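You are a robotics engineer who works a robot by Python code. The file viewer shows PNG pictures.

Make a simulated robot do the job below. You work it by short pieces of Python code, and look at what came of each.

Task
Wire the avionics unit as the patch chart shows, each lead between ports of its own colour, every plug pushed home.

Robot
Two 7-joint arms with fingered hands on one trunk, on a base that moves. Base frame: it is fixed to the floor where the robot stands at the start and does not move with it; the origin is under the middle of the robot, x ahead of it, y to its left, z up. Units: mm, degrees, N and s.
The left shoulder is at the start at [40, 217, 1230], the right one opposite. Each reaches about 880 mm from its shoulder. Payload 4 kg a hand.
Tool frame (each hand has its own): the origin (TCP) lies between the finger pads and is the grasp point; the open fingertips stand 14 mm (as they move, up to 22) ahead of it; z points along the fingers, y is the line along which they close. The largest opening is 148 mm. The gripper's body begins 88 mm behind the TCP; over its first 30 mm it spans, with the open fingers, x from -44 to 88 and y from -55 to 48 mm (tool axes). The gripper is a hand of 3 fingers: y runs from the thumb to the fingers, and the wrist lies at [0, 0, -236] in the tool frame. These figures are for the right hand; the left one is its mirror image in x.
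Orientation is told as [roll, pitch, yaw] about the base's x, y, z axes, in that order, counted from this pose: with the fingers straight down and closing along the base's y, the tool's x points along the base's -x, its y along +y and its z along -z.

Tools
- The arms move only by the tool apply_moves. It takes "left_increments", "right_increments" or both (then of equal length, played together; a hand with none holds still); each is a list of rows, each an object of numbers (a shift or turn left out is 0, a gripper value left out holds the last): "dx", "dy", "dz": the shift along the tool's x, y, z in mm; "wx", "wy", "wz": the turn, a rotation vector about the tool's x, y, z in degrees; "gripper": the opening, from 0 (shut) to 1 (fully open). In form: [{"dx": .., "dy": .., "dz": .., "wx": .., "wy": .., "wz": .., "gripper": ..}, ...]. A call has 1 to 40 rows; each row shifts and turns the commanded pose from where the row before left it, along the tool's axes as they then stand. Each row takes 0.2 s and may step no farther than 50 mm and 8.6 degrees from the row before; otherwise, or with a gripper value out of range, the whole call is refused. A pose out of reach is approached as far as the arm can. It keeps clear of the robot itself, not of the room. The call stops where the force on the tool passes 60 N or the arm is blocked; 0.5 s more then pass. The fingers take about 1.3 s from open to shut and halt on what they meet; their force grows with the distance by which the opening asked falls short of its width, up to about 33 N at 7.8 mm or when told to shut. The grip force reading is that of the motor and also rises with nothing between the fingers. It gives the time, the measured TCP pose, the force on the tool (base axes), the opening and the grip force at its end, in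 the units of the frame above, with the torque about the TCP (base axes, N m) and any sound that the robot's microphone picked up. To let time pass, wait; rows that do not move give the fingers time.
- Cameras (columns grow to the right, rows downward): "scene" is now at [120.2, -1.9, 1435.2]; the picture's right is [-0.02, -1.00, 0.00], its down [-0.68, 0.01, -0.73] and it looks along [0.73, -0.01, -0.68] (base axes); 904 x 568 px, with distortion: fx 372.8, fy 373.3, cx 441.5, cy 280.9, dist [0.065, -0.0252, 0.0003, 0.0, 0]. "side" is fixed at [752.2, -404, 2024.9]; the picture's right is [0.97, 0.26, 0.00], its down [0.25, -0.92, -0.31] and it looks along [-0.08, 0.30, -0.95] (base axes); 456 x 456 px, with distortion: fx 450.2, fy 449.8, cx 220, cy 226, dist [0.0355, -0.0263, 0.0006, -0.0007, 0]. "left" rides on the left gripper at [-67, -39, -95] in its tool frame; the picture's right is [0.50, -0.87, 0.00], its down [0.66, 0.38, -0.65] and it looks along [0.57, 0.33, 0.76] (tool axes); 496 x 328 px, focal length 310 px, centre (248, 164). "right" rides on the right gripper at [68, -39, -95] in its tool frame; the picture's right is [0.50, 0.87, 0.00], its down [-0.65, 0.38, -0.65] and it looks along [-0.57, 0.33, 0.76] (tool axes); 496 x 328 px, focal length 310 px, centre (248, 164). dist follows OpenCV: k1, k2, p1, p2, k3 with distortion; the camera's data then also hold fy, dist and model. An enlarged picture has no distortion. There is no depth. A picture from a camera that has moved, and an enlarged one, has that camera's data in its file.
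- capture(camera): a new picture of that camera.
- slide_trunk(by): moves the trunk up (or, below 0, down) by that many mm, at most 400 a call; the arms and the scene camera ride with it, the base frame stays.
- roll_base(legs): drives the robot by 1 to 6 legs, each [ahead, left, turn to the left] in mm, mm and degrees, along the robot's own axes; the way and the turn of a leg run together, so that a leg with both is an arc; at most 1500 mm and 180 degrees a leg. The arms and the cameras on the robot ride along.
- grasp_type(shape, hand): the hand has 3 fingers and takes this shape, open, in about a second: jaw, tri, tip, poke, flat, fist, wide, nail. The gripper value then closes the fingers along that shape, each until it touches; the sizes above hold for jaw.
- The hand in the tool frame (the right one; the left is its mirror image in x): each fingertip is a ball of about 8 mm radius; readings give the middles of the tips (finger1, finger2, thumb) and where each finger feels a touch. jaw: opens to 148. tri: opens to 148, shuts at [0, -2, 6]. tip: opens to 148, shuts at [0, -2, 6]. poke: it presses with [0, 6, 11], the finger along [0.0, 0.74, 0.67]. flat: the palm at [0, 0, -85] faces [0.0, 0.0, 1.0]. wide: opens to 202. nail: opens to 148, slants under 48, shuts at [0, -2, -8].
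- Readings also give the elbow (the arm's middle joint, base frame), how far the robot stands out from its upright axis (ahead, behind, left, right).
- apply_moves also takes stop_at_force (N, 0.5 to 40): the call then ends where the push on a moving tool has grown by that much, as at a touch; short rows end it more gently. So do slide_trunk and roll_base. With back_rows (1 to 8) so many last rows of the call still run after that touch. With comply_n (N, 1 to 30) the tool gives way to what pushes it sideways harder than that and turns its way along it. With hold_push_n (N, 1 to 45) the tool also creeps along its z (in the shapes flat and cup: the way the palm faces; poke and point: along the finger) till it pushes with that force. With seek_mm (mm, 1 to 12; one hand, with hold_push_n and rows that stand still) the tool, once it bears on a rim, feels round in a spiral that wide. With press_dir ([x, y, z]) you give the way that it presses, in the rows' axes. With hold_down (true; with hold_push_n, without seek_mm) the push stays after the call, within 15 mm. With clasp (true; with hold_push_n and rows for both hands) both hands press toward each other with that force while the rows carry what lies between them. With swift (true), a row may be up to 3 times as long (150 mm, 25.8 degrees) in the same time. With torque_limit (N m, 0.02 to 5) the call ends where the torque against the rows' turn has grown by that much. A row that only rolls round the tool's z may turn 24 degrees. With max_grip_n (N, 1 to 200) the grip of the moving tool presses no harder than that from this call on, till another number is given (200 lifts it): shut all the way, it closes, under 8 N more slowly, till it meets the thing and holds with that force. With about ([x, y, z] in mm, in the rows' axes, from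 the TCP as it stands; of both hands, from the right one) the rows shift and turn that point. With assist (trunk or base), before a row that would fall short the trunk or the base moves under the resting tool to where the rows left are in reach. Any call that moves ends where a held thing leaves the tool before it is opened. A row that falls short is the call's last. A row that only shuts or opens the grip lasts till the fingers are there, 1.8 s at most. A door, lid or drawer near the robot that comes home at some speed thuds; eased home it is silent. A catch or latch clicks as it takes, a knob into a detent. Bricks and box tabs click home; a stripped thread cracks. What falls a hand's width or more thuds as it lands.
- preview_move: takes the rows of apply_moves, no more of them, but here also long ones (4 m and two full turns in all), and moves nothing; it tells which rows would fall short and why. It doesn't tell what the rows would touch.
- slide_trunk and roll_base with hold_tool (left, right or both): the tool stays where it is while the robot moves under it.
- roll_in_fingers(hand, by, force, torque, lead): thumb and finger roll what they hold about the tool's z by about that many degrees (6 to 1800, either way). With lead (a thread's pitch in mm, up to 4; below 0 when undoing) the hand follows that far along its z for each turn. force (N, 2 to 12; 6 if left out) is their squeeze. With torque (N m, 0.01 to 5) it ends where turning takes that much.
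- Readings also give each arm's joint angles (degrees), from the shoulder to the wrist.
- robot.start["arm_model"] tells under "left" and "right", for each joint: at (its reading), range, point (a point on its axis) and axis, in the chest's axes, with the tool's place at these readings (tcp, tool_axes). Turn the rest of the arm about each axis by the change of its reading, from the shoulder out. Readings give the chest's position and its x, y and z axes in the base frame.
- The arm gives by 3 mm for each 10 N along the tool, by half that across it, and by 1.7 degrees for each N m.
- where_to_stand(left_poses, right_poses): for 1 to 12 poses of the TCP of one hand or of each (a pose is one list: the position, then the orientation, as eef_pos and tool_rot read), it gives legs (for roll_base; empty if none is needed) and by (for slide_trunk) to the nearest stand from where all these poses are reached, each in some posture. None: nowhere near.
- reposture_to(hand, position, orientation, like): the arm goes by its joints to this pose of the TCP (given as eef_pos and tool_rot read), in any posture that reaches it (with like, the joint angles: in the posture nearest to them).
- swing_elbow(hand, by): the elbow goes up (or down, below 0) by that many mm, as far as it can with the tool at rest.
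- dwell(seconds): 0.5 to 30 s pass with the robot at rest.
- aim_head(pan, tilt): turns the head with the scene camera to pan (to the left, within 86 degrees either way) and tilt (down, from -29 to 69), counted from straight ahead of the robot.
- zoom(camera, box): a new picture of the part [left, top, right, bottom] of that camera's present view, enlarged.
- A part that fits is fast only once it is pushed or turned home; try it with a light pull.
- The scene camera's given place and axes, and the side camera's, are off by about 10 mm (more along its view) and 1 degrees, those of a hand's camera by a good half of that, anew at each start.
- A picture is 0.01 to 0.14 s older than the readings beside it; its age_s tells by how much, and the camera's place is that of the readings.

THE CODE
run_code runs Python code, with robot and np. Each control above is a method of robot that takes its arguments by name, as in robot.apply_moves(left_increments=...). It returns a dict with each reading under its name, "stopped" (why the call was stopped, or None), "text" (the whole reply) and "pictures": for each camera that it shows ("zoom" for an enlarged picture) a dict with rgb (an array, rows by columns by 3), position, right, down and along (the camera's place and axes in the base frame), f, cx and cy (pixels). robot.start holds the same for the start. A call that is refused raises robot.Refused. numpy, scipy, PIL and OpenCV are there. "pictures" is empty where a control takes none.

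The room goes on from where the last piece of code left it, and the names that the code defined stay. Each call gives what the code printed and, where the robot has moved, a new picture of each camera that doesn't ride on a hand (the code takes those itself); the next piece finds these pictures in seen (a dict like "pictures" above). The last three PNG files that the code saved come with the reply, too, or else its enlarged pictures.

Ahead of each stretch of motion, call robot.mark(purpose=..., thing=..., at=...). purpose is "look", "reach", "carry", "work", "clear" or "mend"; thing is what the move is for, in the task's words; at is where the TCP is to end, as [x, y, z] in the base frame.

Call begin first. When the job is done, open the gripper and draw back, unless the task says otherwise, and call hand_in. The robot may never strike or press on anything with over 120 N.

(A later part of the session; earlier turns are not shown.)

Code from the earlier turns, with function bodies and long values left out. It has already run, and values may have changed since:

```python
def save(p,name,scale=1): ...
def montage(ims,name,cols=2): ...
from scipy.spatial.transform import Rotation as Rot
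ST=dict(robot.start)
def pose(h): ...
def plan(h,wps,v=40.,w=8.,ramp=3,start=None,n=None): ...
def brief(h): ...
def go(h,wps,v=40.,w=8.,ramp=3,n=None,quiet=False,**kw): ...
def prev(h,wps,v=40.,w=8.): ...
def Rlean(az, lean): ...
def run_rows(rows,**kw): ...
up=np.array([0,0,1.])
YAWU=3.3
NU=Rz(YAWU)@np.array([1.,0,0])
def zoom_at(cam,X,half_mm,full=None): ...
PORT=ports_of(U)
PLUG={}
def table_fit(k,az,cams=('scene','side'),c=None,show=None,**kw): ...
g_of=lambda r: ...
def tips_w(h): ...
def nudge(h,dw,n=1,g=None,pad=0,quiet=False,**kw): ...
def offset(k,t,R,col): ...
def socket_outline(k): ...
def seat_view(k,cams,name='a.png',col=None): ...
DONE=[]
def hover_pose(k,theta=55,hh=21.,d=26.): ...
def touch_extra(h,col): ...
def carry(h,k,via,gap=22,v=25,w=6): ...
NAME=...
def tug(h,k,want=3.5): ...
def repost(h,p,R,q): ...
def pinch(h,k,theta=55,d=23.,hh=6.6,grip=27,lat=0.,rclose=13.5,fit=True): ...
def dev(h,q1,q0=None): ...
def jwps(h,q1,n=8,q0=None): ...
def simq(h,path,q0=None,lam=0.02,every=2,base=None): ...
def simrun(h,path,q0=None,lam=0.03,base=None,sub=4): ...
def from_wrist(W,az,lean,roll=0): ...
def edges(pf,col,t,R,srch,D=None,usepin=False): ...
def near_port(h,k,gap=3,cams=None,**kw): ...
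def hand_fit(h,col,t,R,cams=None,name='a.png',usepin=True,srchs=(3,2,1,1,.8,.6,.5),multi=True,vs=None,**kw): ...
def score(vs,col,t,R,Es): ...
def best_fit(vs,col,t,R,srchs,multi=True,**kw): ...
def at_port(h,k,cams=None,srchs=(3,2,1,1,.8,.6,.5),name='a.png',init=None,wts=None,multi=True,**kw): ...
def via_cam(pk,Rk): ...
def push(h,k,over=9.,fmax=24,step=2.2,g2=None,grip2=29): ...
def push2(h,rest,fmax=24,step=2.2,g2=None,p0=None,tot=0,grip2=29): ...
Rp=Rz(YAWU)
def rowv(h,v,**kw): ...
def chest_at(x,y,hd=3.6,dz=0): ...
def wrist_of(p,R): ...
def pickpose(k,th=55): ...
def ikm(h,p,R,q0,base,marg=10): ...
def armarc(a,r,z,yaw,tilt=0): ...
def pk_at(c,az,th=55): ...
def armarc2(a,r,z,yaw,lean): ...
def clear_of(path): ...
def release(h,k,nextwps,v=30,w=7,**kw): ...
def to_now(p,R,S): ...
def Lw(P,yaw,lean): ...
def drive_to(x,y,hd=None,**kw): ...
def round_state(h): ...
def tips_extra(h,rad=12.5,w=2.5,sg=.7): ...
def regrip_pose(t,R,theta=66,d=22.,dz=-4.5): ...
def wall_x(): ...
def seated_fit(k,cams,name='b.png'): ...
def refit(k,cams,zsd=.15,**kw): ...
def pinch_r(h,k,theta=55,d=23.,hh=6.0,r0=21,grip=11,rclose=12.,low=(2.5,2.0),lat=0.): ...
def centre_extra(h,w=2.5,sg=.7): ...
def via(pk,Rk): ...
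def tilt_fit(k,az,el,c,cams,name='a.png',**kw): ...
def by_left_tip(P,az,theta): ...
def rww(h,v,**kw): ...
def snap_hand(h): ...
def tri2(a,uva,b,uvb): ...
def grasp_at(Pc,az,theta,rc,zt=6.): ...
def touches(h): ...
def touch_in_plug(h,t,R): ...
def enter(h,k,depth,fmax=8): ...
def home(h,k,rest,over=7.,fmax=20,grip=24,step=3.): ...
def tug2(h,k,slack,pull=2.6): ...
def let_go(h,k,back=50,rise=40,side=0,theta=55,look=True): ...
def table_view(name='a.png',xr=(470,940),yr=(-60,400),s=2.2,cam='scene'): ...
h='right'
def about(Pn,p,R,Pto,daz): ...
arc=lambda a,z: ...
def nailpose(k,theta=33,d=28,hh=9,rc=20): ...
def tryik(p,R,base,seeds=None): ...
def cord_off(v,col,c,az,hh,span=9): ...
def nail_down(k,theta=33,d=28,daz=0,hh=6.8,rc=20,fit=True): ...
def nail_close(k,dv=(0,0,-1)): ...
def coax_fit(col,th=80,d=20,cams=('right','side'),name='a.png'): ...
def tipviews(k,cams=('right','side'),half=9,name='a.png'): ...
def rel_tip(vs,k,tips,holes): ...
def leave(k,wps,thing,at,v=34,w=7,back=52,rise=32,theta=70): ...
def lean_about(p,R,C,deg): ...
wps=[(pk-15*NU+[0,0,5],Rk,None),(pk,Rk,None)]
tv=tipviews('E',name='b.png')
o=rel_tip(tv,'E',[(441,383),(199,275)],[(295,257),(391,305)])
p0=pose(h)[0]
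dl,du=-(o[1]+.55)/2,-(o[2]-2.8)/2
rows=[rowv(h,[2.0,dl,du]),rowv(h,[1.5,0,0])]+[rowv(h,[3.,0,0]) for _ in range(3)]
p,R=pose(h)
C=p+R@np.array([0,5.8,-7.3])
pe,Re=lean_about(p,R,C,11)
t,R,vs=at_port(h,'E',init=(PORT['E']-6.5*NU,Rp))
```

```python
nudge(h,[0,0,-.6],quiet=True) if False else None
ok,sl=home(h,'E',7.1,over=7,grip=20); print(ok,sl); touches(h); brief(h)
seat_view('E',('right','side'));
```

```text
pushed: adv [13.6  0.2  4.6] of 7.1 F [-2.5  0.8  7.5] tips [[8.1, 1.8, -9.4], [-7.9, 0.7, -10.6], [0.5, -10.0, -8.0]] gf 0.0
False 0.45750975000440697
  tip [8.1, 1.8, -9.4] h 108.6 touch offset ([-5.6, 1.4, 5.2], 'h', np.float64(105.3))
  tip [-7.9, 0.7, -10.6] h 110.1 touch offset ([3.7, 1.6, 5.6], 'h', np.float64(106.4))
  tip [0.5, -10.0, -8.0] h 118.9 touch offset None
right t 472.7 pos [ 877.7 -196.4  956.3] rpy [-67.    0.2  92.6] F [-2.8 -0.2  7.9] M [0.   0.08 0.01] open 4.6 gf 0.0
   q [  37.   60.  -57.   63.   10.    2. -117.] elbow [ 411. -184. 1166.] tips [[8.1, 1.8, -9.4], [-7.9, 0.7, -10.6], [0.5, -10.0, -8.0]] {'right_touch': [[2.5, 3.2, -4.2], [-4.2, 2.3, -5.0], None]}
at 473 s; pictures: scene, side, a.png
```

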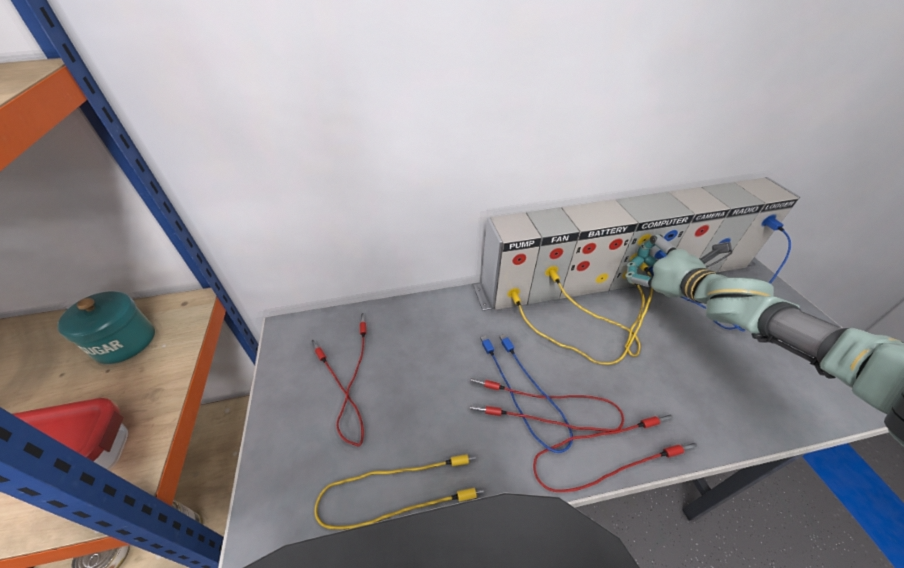

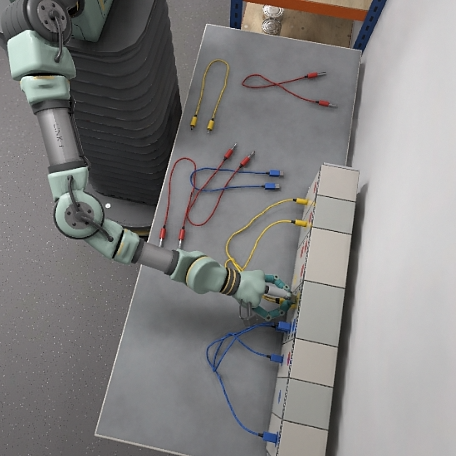

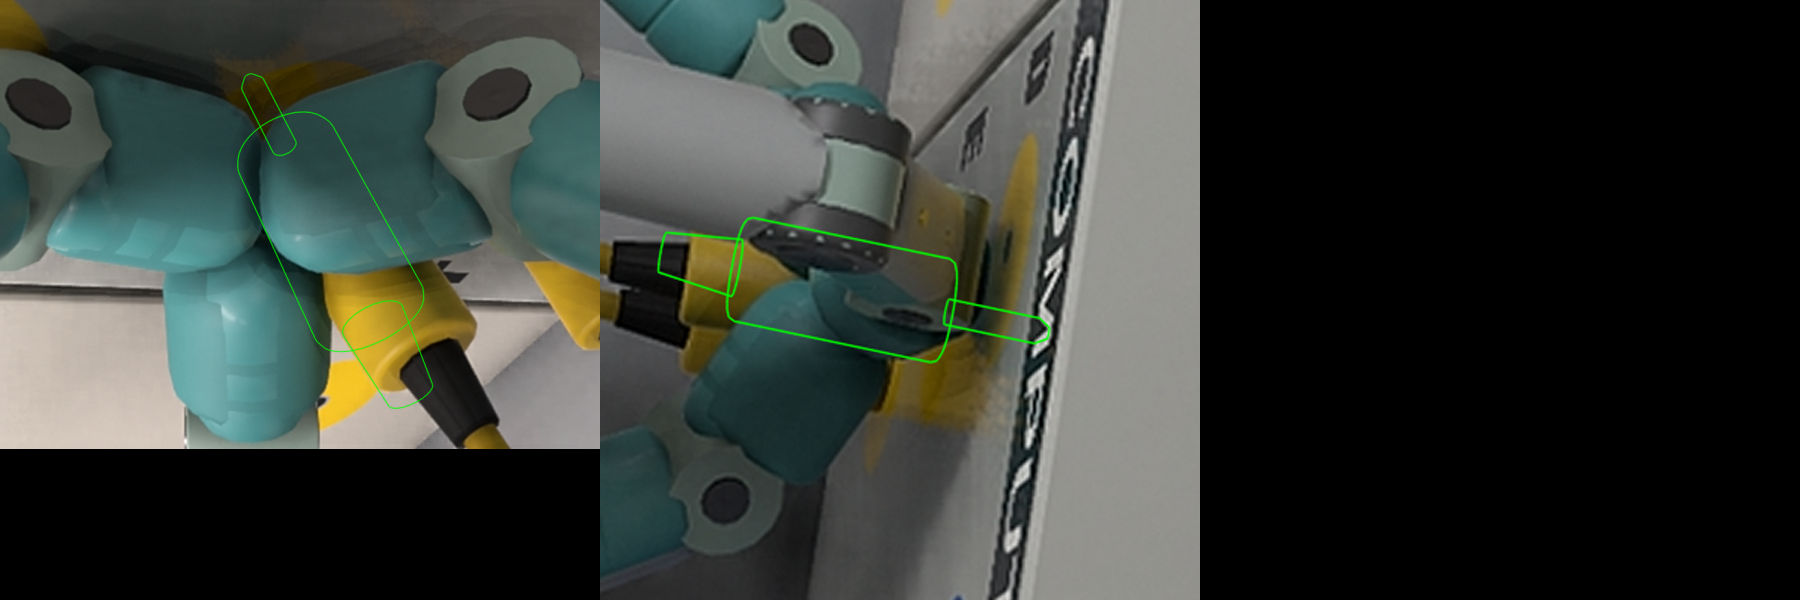

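```python
def coax_pose(k,gap,d=24.5,theta=84,roll=0):
    Rt=Rlean(YAWU,theta); Rt=Rot.from_rotvec(np.radians(roll)*NU).as_matrix()@Rt
    return PORT[k]-(gap+d)*NU-Rt@np.array([0,-1.,-2.]),Rt
pc,Rc=coax_pose('E',6.5); print(pc.round(1))
robot.mark(purpose='mend',thing='grip the half-seated plug in COMPUTER E again',at=pc.round().tolist())
run_rows({h:[rowv(h,[0,0,3],gripper=g_of(15)),rowv(h,[-3,0,0],gripper=g_of(19)),rowv(h,[-4,0,-2.5],gripper=g_of(21))]},max_grip_n=16); brief(h)
t,R,vs=at_port(h,'E',init=(PORT['E']-6.5*NU,Rp))
```

```text
[ 856.4 -196.5  949.2]
right t 474.0 pos [ 872.5 -196.8  951.7] rpy [-66.8   0.2  92.7] F [-0.7 -0.7 -0.7] M [ 0.02  0.01 -0.01] open 27.8 gf 0.0
   q [  35.   61.  -54.   64.   10.    1. -117.] elbow [ 403. -184. 1166.] tips [[18.3, 11.6, -7.8], [-18.9, 10.9, -8.4], [-0.2, -21.7, -7.9]] {}
right [('E', 0.49), ('D', 0.43), ('C', 0.58), ('B', 1.0)] [-0.57 -0.88 -0.23  0.05 -0.01 -0.01]
side [('D', 0.51), ('G', 0.65), ('C', 0.67), ('BATy', 0.61), ('B', 0.49)] [ 0.   -0.    0.01  0.   -0.    0.  ]
fit t [ 878.98 -194.75  950.08] az/el/roll [ 3.8  3.  -0. ] n [(106, 21, 50), (3, 10, 45)] scores [175, 179, 175, 176, 177]
tips in plug frame [[-19.0, -19.7, -4.9], [-18.5, 17.5, -4.2], [-4.0, -1.4, 24.9]] theta 63.8
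E tip (gap,left,up) [-7.07  0.32  0.34] yaw/pitch/roll [ 0.2  3.  -0. ]
at 474 s; pictures: scene, side, a.png
```

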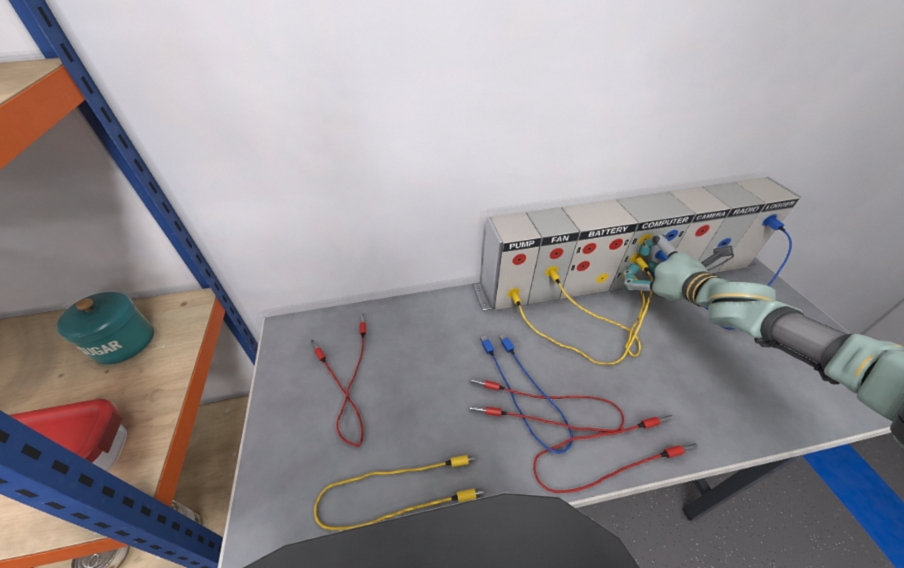

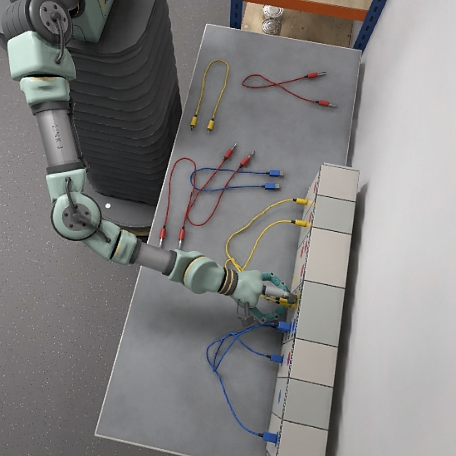

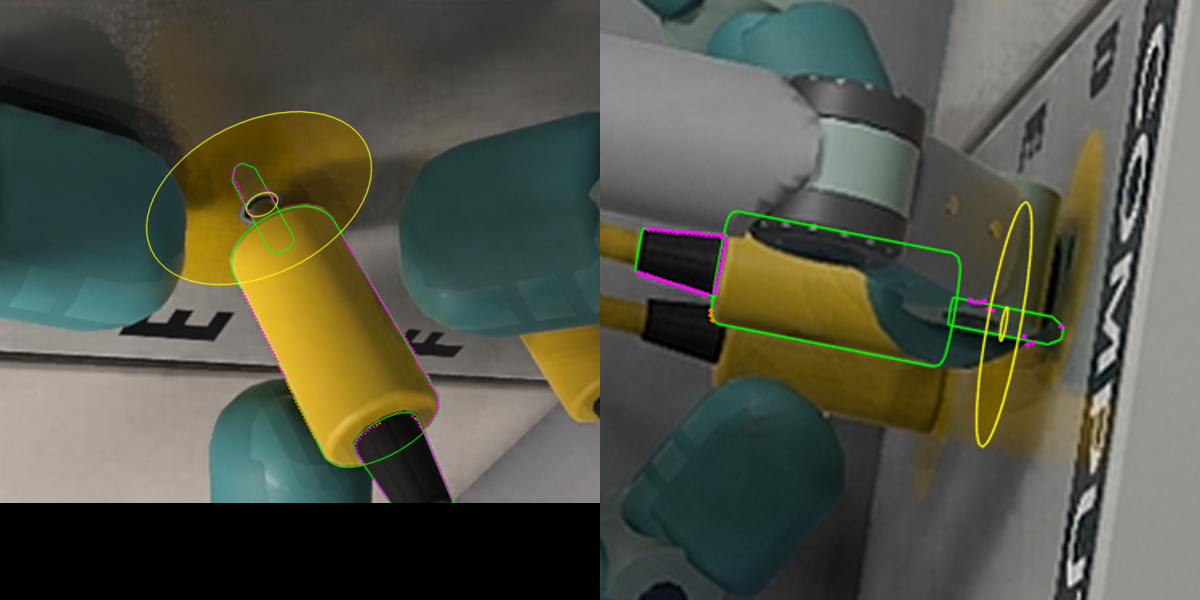

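```python
pc,Rc=coax_pose('E',6.5,d=24,theta=82); pc=pc+[0,0,-1.3]
go(h,[(pc,Rc,g_of(19))],v=6,w=3,ramp=2)
print('tips',((tips_w(h)-PORT['E'])@Rp).round(1).tolist())
seat_view('E',('right','side'));
```

```text
right t 476.4 pos [ 858.2 -195.1  949.7] rpy [-82.1   0.   93.7] F [ 0.5  0.  -0.4] M [ 0.    0.   -0.01] open 23.3 gf 0.1
   q [  17.   48.  -21.   58.   -1.   19. -137.] elbow [ 376. -146. 1089.] tips [[17.4, 8.7, -7.8], [-16.6, 10.5, -8.0], [-0.4, -19.2, -7.9]] {}
tips [[-36.2, -16.1, -8.3], [-36.7, 17.9, -10.1], [-32.5, 1.7, 19.4]]
at 476 s; pictures: scene, side, a.png
```

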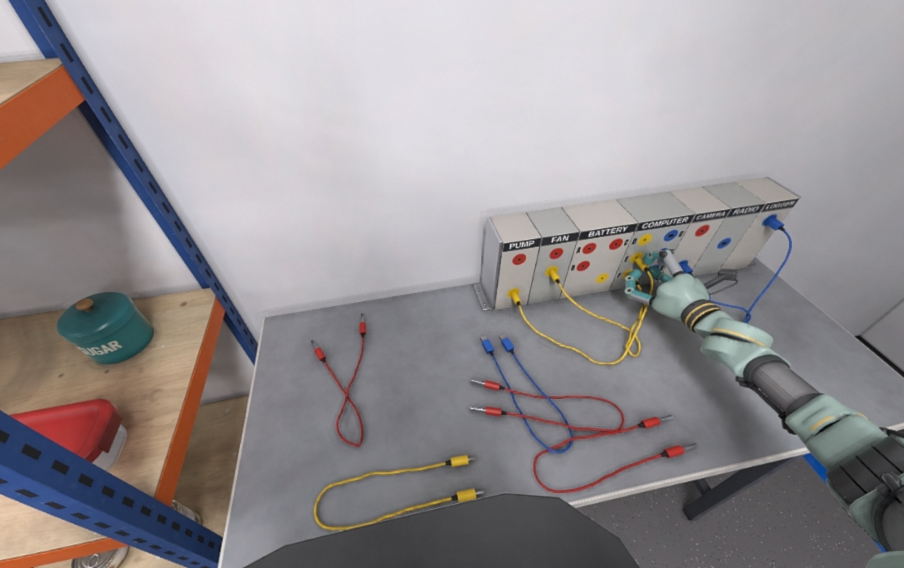

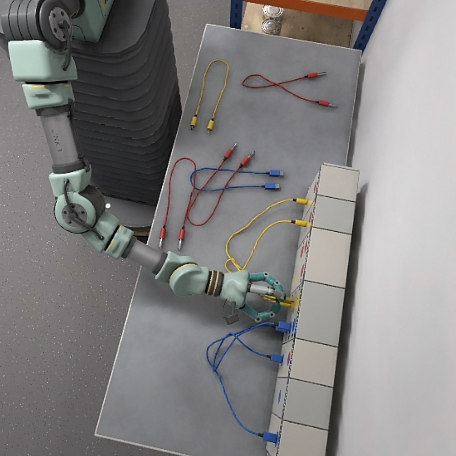

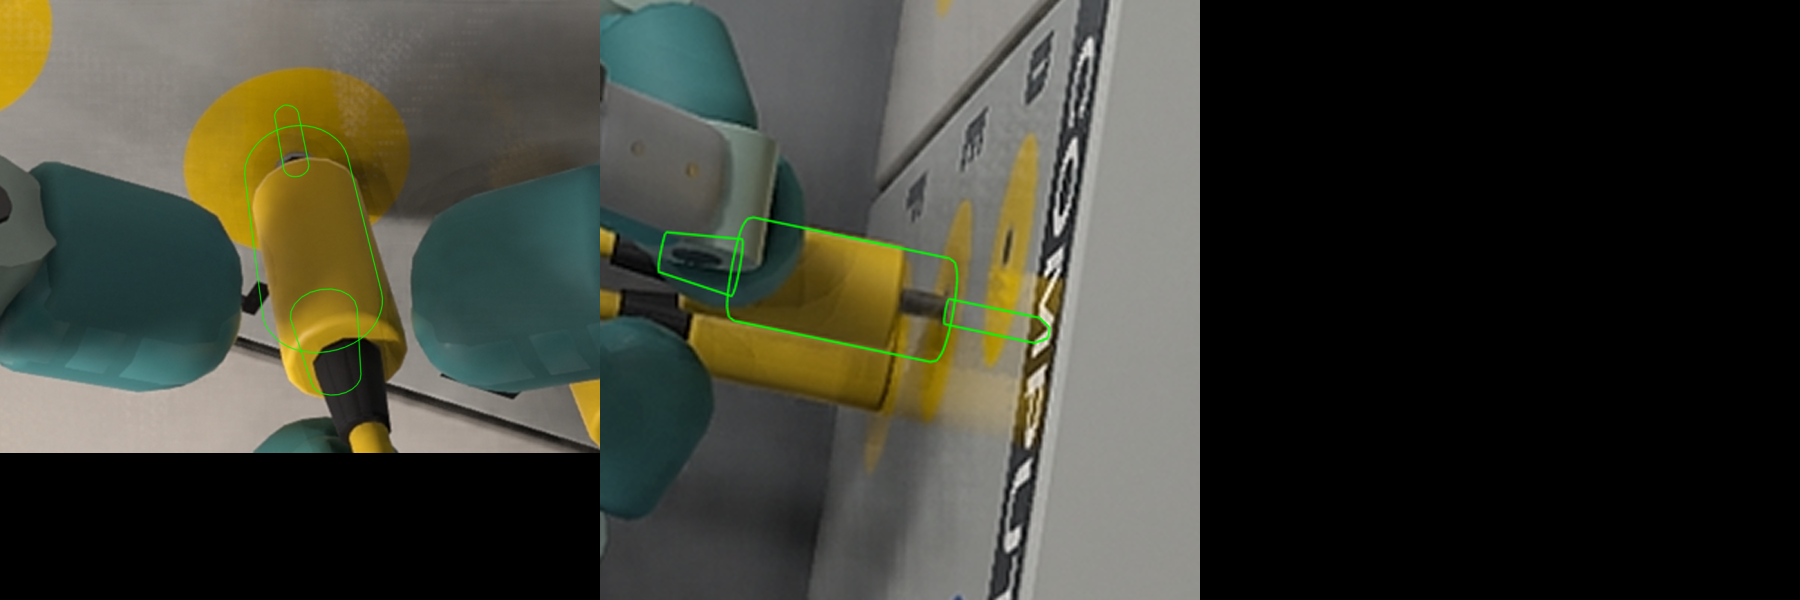

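```python
run_rows({h:[rowv(h,[0,-1.0,-.3],gripper=g_of(15.5)),dict(dx=0.,gripper=g_of(10)),dict(dx=0.),dict(dx=0.)]},max_grip_n=18); brief(h); touch_in_plug(h,PORT['E']-6.5*NU,Rp)
robot.mark(purpose='work',thing='push the plug home in '+NAME['E'],at=(pose(h)[0]+7*NU).round().tolist())
ok,sl=home(h,'E',6.5,over=7,grip=22); print(ok,sl); touches(h); brief(h)
seat_view('E',('right','side'));
```

```text
right t 478.1 pos [ 856.4 -196.5  948.4] rpy [-82.1   0.   93.7] F [-2.9 -0.6 -0.8] M [ 0.03 -0.04  0.03] open 9.1 gf 5.5
   q [  17.   48.  -21.   58.   -1.   19. -137.] elbow [ 376. -146. 1089.] tips [[10.2, 5.7, -7.8], [-10.8, 5.5, -8.0], [-0.6, -12.8, -8.0]] {'right_touch': [[6.3, 2.4, -2.2], [-7.2, 3.1, -2.0], [-0.7, -6.7, -2.1]]}
touch in plug frame [[-25.2, -6.3, -4.1], [-25.1, 7.2, -4.8], [-23.8, 0.7, 4.9]]
STOP: None ['heard: snap']
pushed: adv [ 8.  -1.5  1.1] of 6.5 F [-13.7   1.1   0.7] tips [[10.6, 6.0, -8.7], [-10.7, 6.2, -8.5], [-0.4, -11.9, -9.0]] gf 21.2
True 5.48041736300136
  tip [10.6, 6.0, -8.7] h 95.1 touch offset ([-6.0, -3.6, 5.6], 'h', np.float64(97.9))
  tip [-10.7, 6.2, -8.5] h 94.8 touch offset ([3.4, -3.3, 5.5], 'h', np.float64(97.3))
  tip [-0.4, -11.9, -9.0] h 112.8 touch offset ([-0.8, 5.2, 6.8], 'h', np.float64(106.7))
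right t 480.1 pos [ 864.5 -197.5  949.5] rpy [-82.1   0.1  93.7] F [-14.1  -1.2   1.7] M [0.01 0.   0.02] open 10.4 gf 21.2
   q [  20.   48.  -23.   55.   -2.   20. -136.] elbow [ 384. -143. 1088.] tips [[10.6, 6.0, -8.7], [-10.7, 6.2, -8.5], [-0.4, -11.9, -9.0]] {'right_touch': [[4.6, 2.4, -3.1], [-7.3, 2.9, -3.0], [-1.2, -6.7, -2.2]]}
at 480 s; pictures: scene, side, a.png
```

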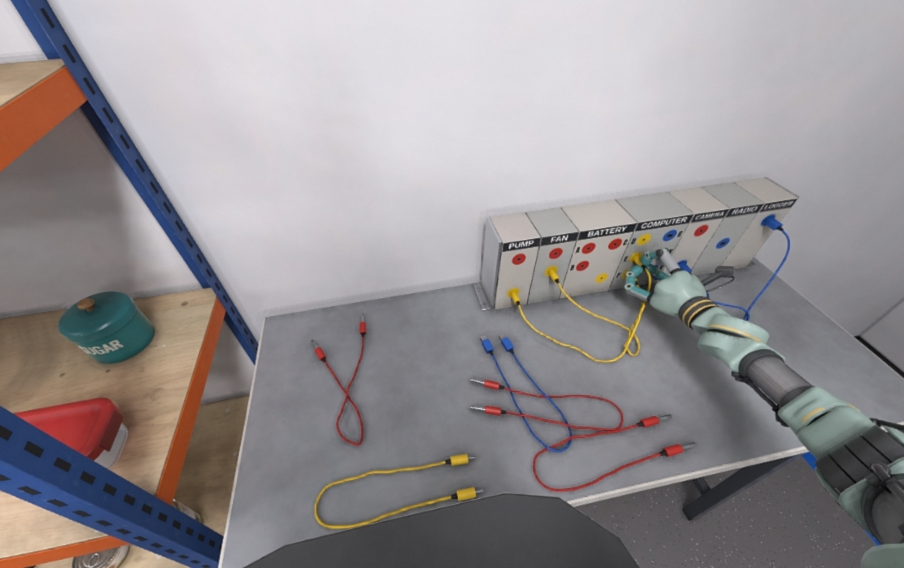

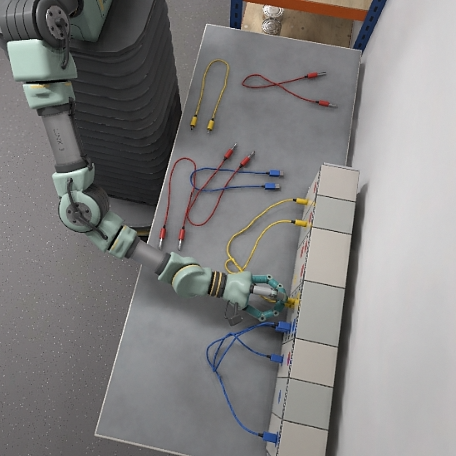

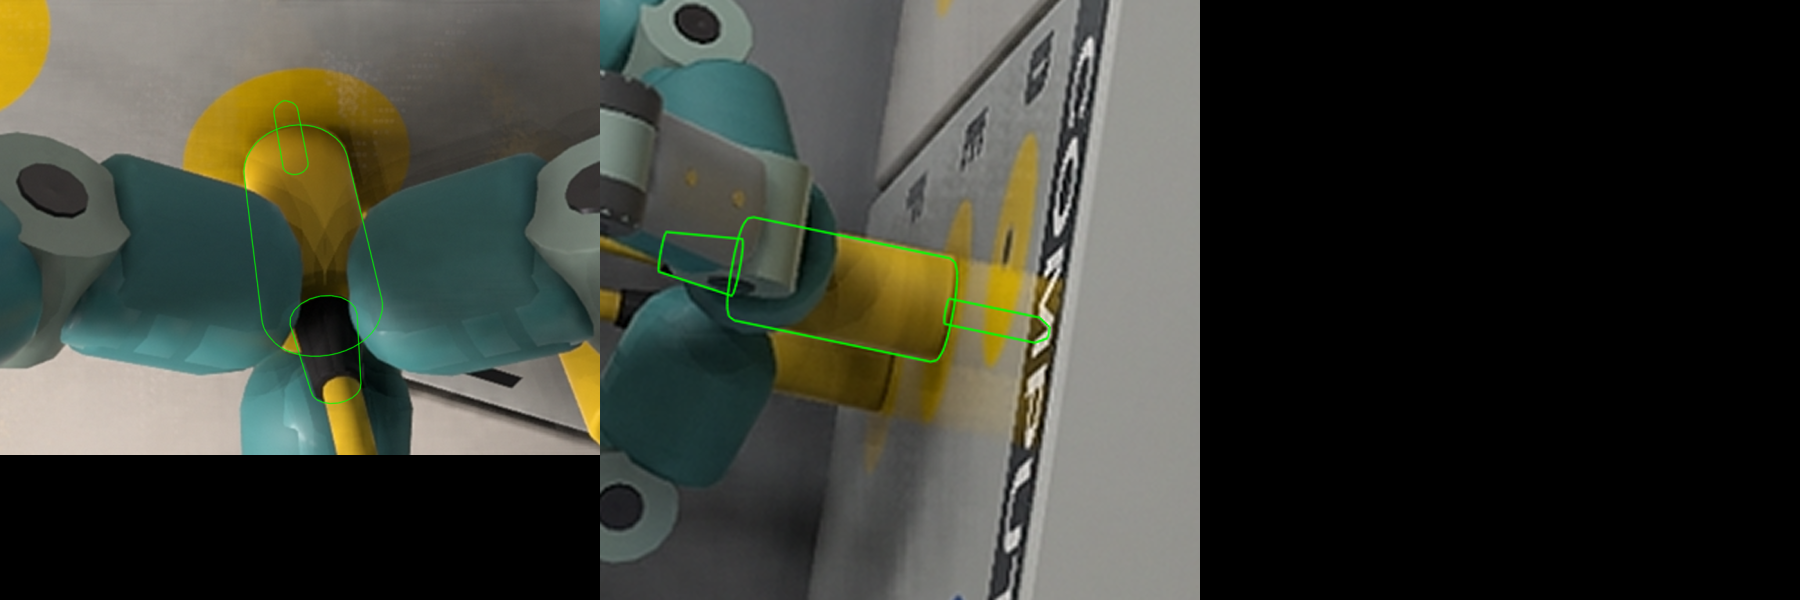

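```python
f=tug2(h,'E',sl,pull=4); touches(h)
seated_fit('E',(h,'side'),name='a.png')
table_fit('Y1b',-89,('side','scene'),c=[550,262,857],usepin=True)
gp,gR=nailpose('Y1b',d=28); hov=gp+[0,0,34]
p,R=pose(h)
W=[(np.array([745,-110,1015.]),Rlean(-8,50),None),(np.array([630,130,965.]),Rlean(-50,36),None),(hov,gR,g_of(27))]
wps=[(p-22*NU+6*up,R,None),(p-52*NU+[0,0,32],Rlean(YAWU,70),None)]+W
pth=plan(h,wps,25,5); Q,Er,El=simrun(h,pth)
for i in range(0,len(pth),3): print(pth[i][0].round(0),Q[i].round(0),Er[i].round(1),El[i].round(0))
prev(h,wps)
```

```text
pull: moved [-1.3  2.   0.3] F [ 1.5  0.2 -0.2]
  tip [9.1, 6.3, -7.7] h 94.9 touch offset ([-3.3, -3.5, 6.1], 'h', np.float64(97.5))
  tip [-10.8, 6.2, -7.5] h 95.0 touch offset ([4.2, -2.8, 4.7], 'h', np.float64(97.1))
  tip [-0.1, -11.7, -7.3] h 112.7 touch offset ([-0.6, 3.7, 6.3], 'h', np.float64(108.2))
E front of the body off the face by -0.4
fit t [549.88 248.   857.51] az/el/roll [-89.36   0.    -0.  ] n [(93, 26, 7), (170, 55, 53)] rms 0.3 sd [0.05 0.05 0.14 0.01 0.01 0.12] {}
[ 858. -196.  951.] [  18.   48.  -21.   57.   -2.   19. -136.] 0.0 [ 374. -146. 1089.]
[ 820. -199.  974.] [  10.   60.  -24.   75.    6.    4. -126.] 0.0 [ 333. -193. 1134.]
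[ 784. -175. 1000.] [  10.   74.  -31.   97.   23.  -24. -112.] 0.0 [ 320. -229. 1208.]
[ 748. -114. 1015.] [  16.   74.  -34.  115.   40.  -58. -101.] 0.0 [ 330. -230. 1216.]
[ 713.  -51. 1010.] [ 22.  64. -36. 127.  51. -94. -83.] 0.0 [ 360. -203. 1168.]
[684.  14. 998.] [  26.   49.  -40.  132.   64. -132.  -55.] 0.0 [ 403. -143. 1102.]
[655.  78. 981.] [  47.   42.  -70.  131.   98. -164.    5.] 7.8 [ 484. -101. 1128.]
[624. 141. 961.] [  68.   30. -100.  126.  116. -159.   41.] 0.0 [ 571.  -25. 1192.]
[592. 196. 936.] [  71.   17. -106.  116.  122. -151.   56.] 0.0 [ 595.   51. 1193.]
[565. 241. 908.] [  68.    9. -107.  106.  125. -144.   65.] 0.0 [ 594.  103. 1176.]
[550. 263. 891.] [  66.    5. -106.  100.  125. -141.   69.] 0.0 [ 588.  125. 1163.]
20 rows: every row is in reach
right fingertips at the last pose, as now bent (base frame): [[539.0, 272.0, 894.0], [560.0, 273.0, 894.0], [549.0, 257.0, 904.0]]
at 482 s; pictures: scene, side, a.png
```

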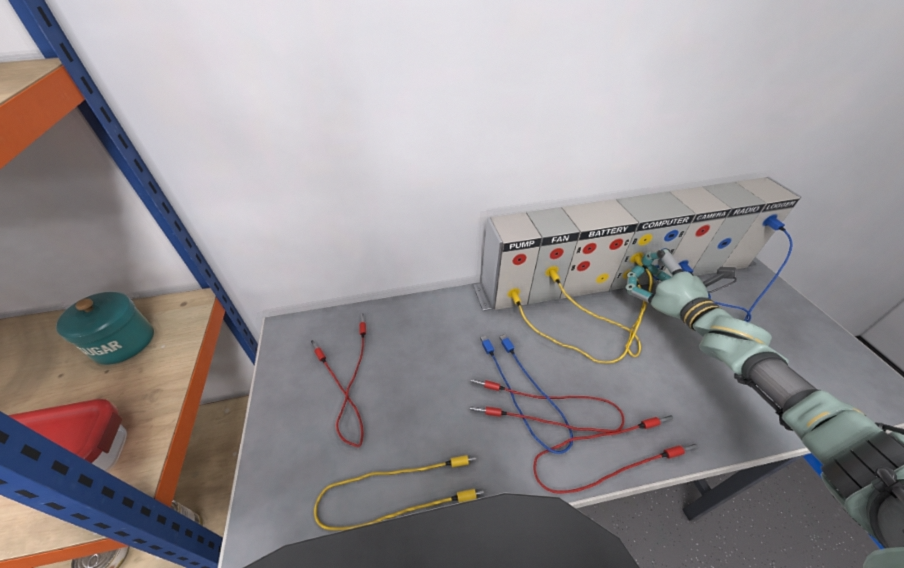

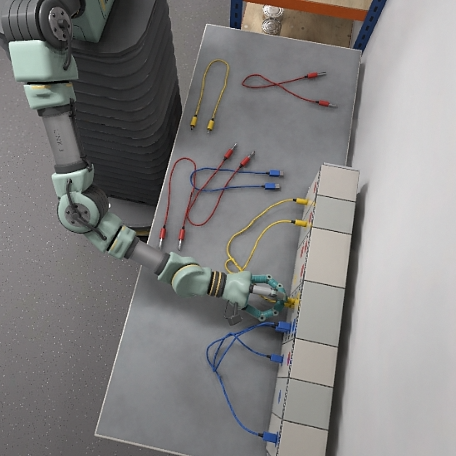

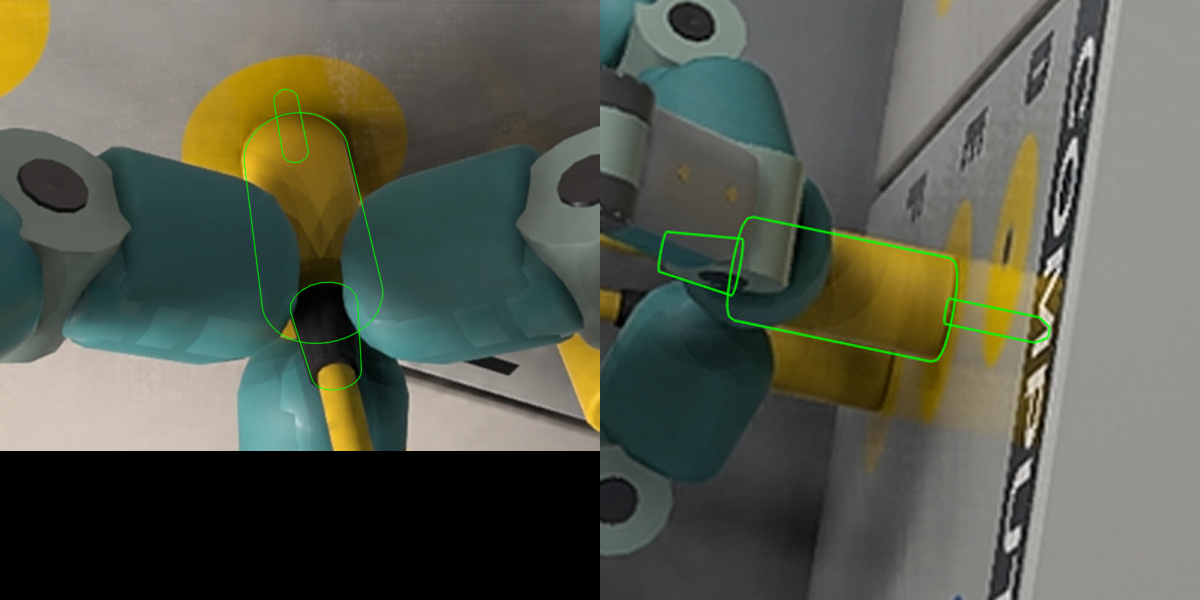

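```python
DONE.append('E')
W=[(np.array([745,-110,1015.]),Rlean(-5,42),None),(np.array([640,120,965.]),Rlean(-42,24),None),(hov,gR,g_of(27))]
wps=[(p-22*NU+6*up,R,None),(p-52*NU+[0,0,32],Rlean(YAWU,70),None)]+W
pth=plan(h,wps,25,5); Q,Er,El=simrun(h,pth); print(Q.min(0).round(),Q.max(0).round(),np.abs(np.diff(Q,axis=0)).max(0).round(),Er.max().round(1))
leave('E',W,'yellow lead plug for BATTERY',gp,v=30,w=6)
seated_fit('E',('side',),name=None)
ims=refit('Y1b',(h,),usepin=True,zsd=.05); montage(ims+[robot.capture(camera='right')['pictures']['right']],'a.png',2)
```

```text
[   9.    5. -109.   57.   -2. -146. -136.] [ 68.  79. -18. 128. 124.  19.  66.] [ 5.  6.  7.  8. 10. 12. 12.] 0.0
right t 489.3 pos [551.1 263.4 892.4] rpy [-33.1   0.1   0.4] F [0.2 0.  0.2] M [ 0.01  0.07 -0.01] open 36.7 gf 0.1
   q [  70.    4. -111.  101.  122. -132.   65.] elbow [ 597.  129. 1184.] tips [[22.8, 13.2, -8.0], [-22.7, 12.8, -7.1], [0.2, -27.0, -8.1]] {}
E front of the body off the face by -0.2
fit t [549.93 249.01 856.71] az/el/roll [-89.46   0.    -0.  ] n [(140, 55, 23)] rms 0.3 sd [0.04 0.03 0.05 0.01 0.01 0.1 ] {}
at 489 s; pictures: scene, side, a.png
```

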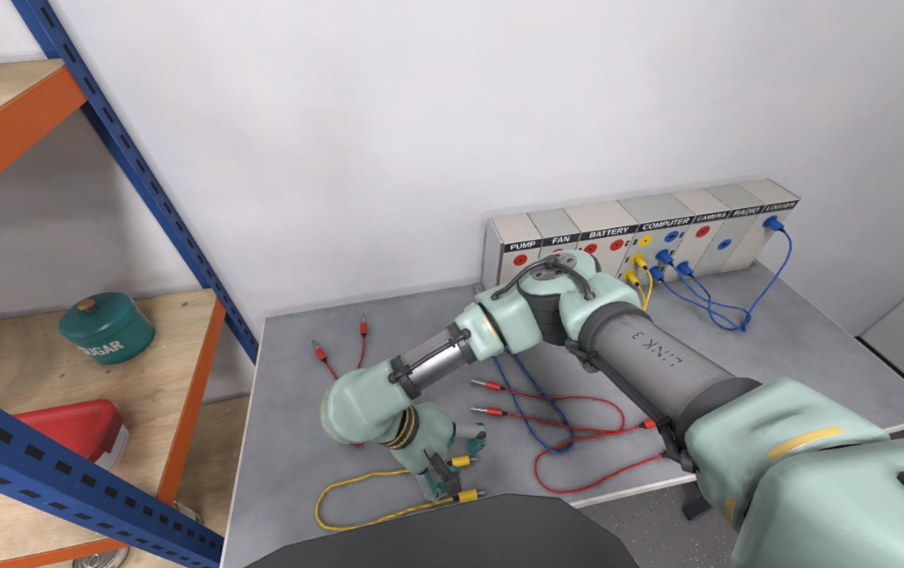

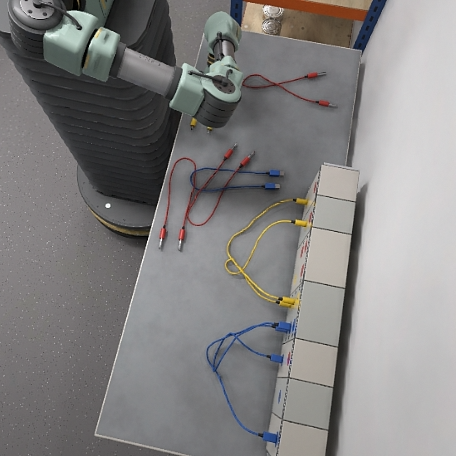

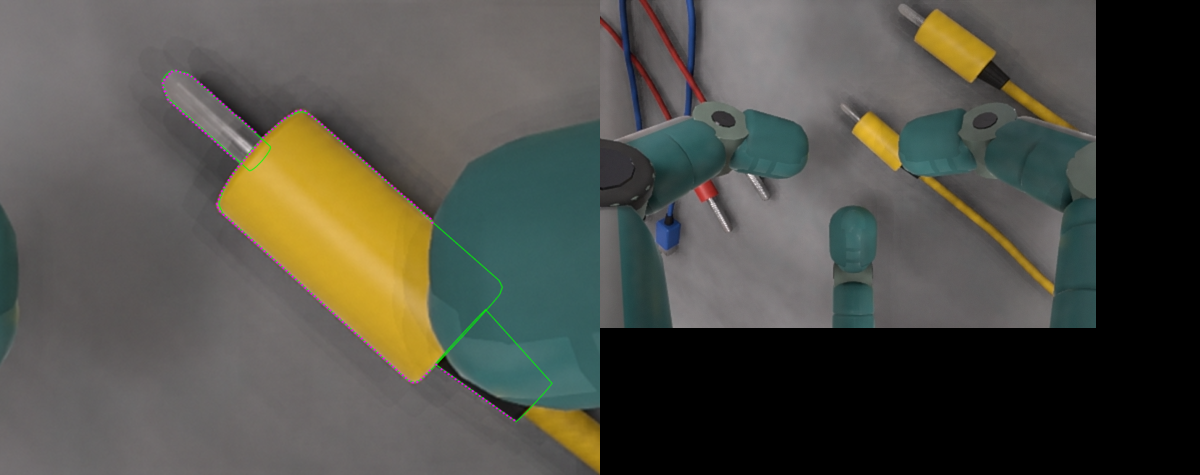

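```python
nail_down('Y1b',d=29,fit=False,hh=7.0)
save(zoom_at('right',PLUG['Y1b'][0]-14*PLUG['Y1b'][1][:,0],40),'a.png',2)
C0=tips_w(h)[:2].mean(0)
W=[grasp_at(C0+[2,0,16],-86,38,12,-9),grasp_at([600,275,888],-52,50,12,-9),grasp_at([670,250,915],-20,68,12,-9)]
wps=[w+(None,) for w in W]
pth=plan(h,wps,25,5); Q,Er,El=simrun(h,pth); print(Q.min(0).round(),Q.max(0).round(),np.abs(np.diff(Q,axis=0)).max(0).round(),Er.max().round(1))
tx=prev(h,wps)
```

```text
right t 491.7 pos [549.1 266.  855.5] rpy [-32.7   0.2   0.5] F [-0.2 -0.8  7.5] M [0.17 0.02 0.  ] open 23.2 gf 0.0
   q [  64.    4. -110.   96.  117. -132.   62.] elbow [ 587.  132. 1151.] tips [[15.5, 9.4, -8.8], [-17.8, 8.1, -9.1], [0.0, -20.1, -8.1]] {'right_touch': [[34.3, 23.6, -7.9], [-35.5, 24.3, -8.5], None]}
  tip [15.5, 9.4, -8.8] h 8.2 touch offset ([18.8, 14.2, 0.9], 'h', np.float64(-0.2))
  tip [-17.8, 8.1, -9.1] h 9.0 touch offset ([-17.7, 16.2, 0.6], 'h', np.float64(-0.3))
  tip [0.0, -20.1, -8.1] h 23.5 touch offset None
tips in plug frame [[-29.7, -16.1, 1.2], [-28.7, 17.2, 2.0], [-4.5, -0.6, 16.5]]
[  64.   -4. -133.   93.   85. -162.   38.] [  69.    6. -110.  108.  123. -133.   62.] [2. 2. 2. 1. 5. 2. 3.] 0.0
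13 rows: every row is in reach
right fingertips at the last pose, as now bent (base frame): [[662.0, 235.0, 911.0], [674.0, 266.0, 912.0], [679.0, 246.0, 938.0]]
at 492 s; pictures: scene, side, a.png
```

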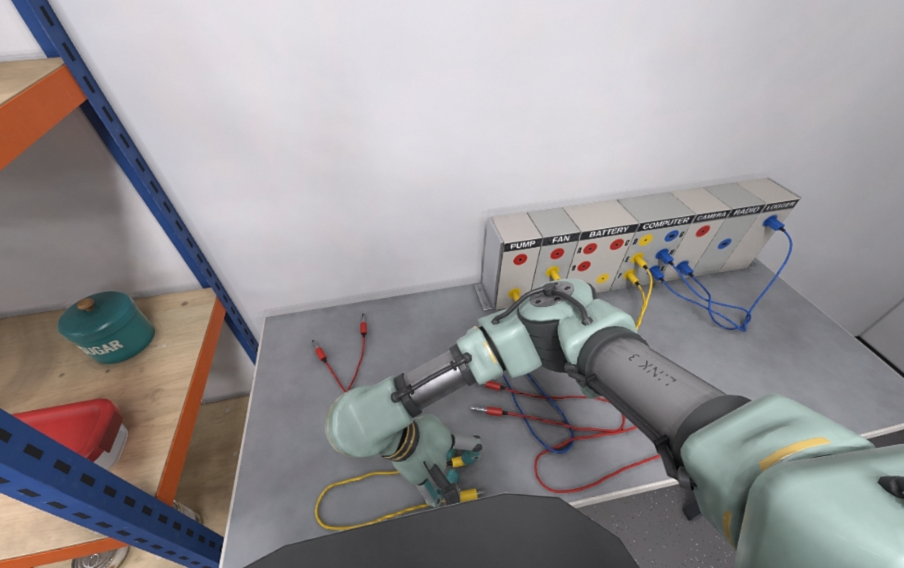

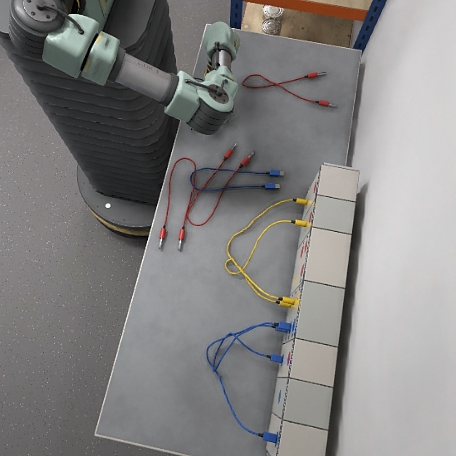

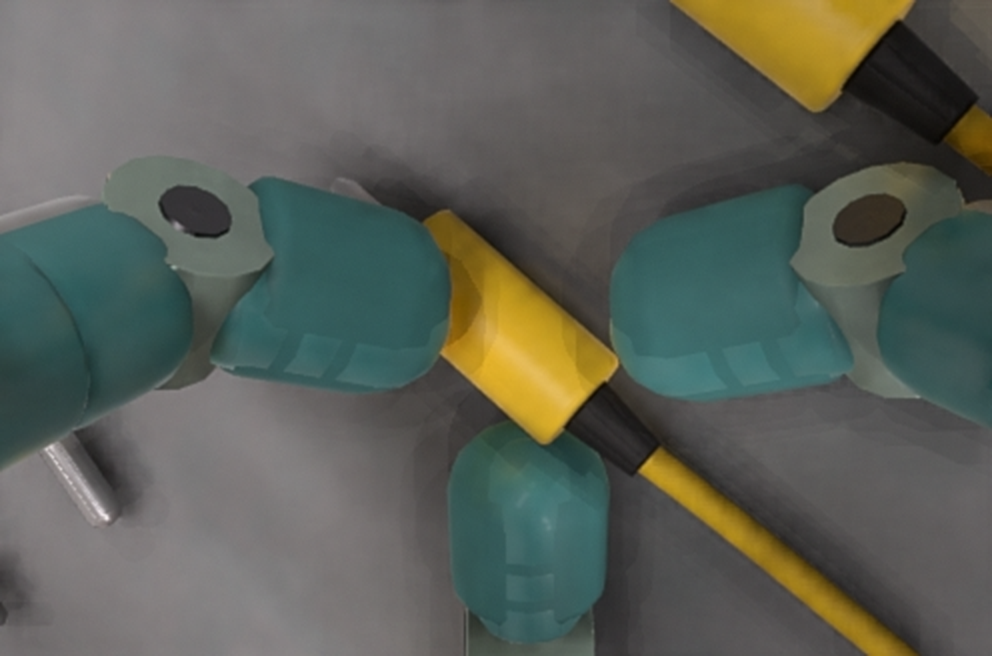

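```python
t,R=PLUG['Y1b']
run_rows({h:[rww(h,2.6*R[:,0]+[0,0,1.0])]})
nail_close('Y1b',dv=(0,0,0))
C0=tips_w(h)[:2].mean(0)
robot.mark(purpose='carry',thing='yellow lead plug to BATTERY',at=(PORT['BATy']-14*NU).round().tolist())
W=[grasp_at(C0+[2,0,16],-86,38,12,-9),grasp_at([605,275,888],-46,47,12,-9),grasp_at([690,240,915],-10,68,12,-9)]
wps=[w+(None,) for w in W]
go(h,wps,v=16,w=5,ramp=3); touches(h)
montage([robot.capture(camera='right')['pictures']['right'],zoom_at('side',pose(h)[0],60)],'b.png',2)
```

```text
right t 494.0 pos [548.2 263.4 855.7] rpy [-33.    0.1   0.6] F [-1.4  0.2  3.7] M [-0.02  0.    0.  ] open 15.8 gf 16.1
   q [  64.    4. -110.   96.  117. -133.   62.] elbow [ 584.  129. 1151.] tips [[12.4, 5.9, -8.2], [-12.6, 5.4, -8.8], [0.2, -9.4, -14.0]] {'right_touch': [[6.2, 5.8, -3.6], [-6.0, 6.4, -2.5], [0.1, -3.1, -7.6]]}
  tip [12.4, 5.9, -8.2] h 9.7 touch offset ([-6.2, -0.1, 4.6], 'h', np.float64(5.9))
  tip [-12.6, 5.4, -8.8] h 10.4 touch offset ([6.6, 1.0, 6.3], 'h', np.float64(4.6))
  tip [0.2, -9.4, -14.0] h 22.9 touch offset ([-0.1, 6.3, 6.4], 'h', np.float64(14.1))
touch in plug frame [[-21.2, -7.8, -1.1], [-21.1, 4.4, -2.4], [-15.9, -1.7, 7.0]]
right t 498.7 pos [701.8 237.7 916. ] rpy [-68.3  -0.2  79.8] F [ 0.1 -0.5 -0.9] M [0.03 0.03 0.02] open 14.3 gf 16.2
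   q [  70.   11. -136.  112.   58. -143.   18.] elbow [ 594.   79. 1171.] tips [[11.6, 3.6, -10.0], [-11.2, 3.2, -9.9], [0.1, -13.0, -11.4]] {'right_touch': [[7.5, 2.4, -4.0], [-6.7, 2.3, -3.4], [0.6, -8.0, -4.5]]}
  tip [11.6, 3.6, -10.0] h 66.6 touch offset ([-4.1, -1.2, 6.0], 'h', np.float64(65.5))
  tip [-11.2, 3.2, -9.9] h 67.0 touch offset ([4.5, -0.9, 6.5], 'h', np.float64(65.4))
  tip [0.1, -13.0, -11.4] h 82.6 touch offset ([0.5, 5.0, 6.9], 'h', np.float64(75.4))
at 499 s; pictures: scene, side, b.png
```

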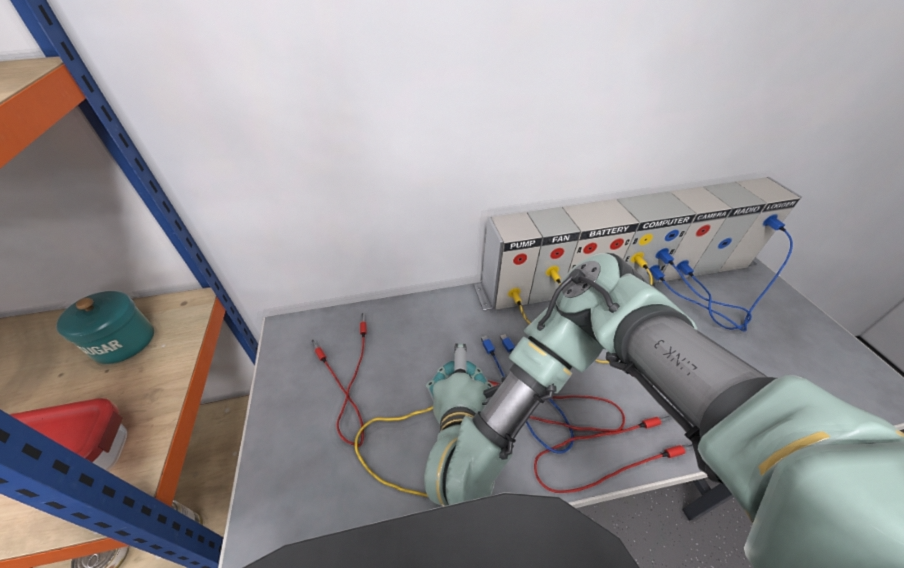

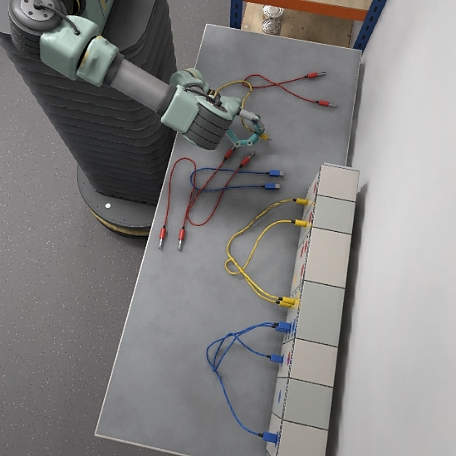

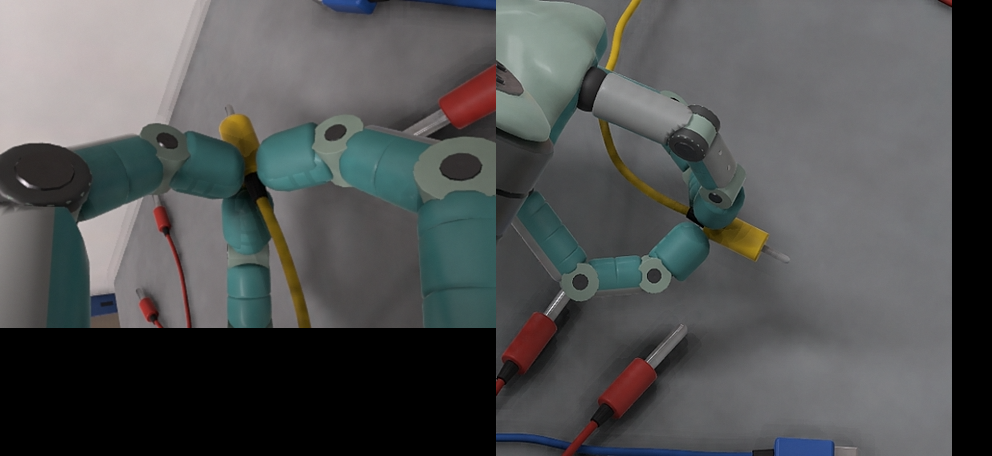

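```python
t,R=coax_fit('y',th=72,d=24); touch_in_plug(h,t,R)
sv=zoom_at('side',[790,-150,890],110); montage([sv,zoom_at('scene',[800,-150,900],70)],'b.png',2)
```

```text
fit t [720.75 232.33 916.61] az/el/roll [-11.9  -3.    0.1] n [(77, 22, 29), (74, 24, 13)] scores [156, 156, 153, 154, 157]
tips in plug frame [[-29.9, -10.6, -1.9], [-30.3, 12.2, -1.5], [-26.2, 1.0, 14.3]] theta 71.3
axis in tool [ 0.03  -0.32   0.947] front in tool [ 1.9 -7.8 18. ]
touch in plug frame [[-23.9, -6.3, -2.7], [-23.7, 7.9, -2.7], [-21.3, 0.7, 7.4]]
at 499 s; pictures: a.png, b.png
```

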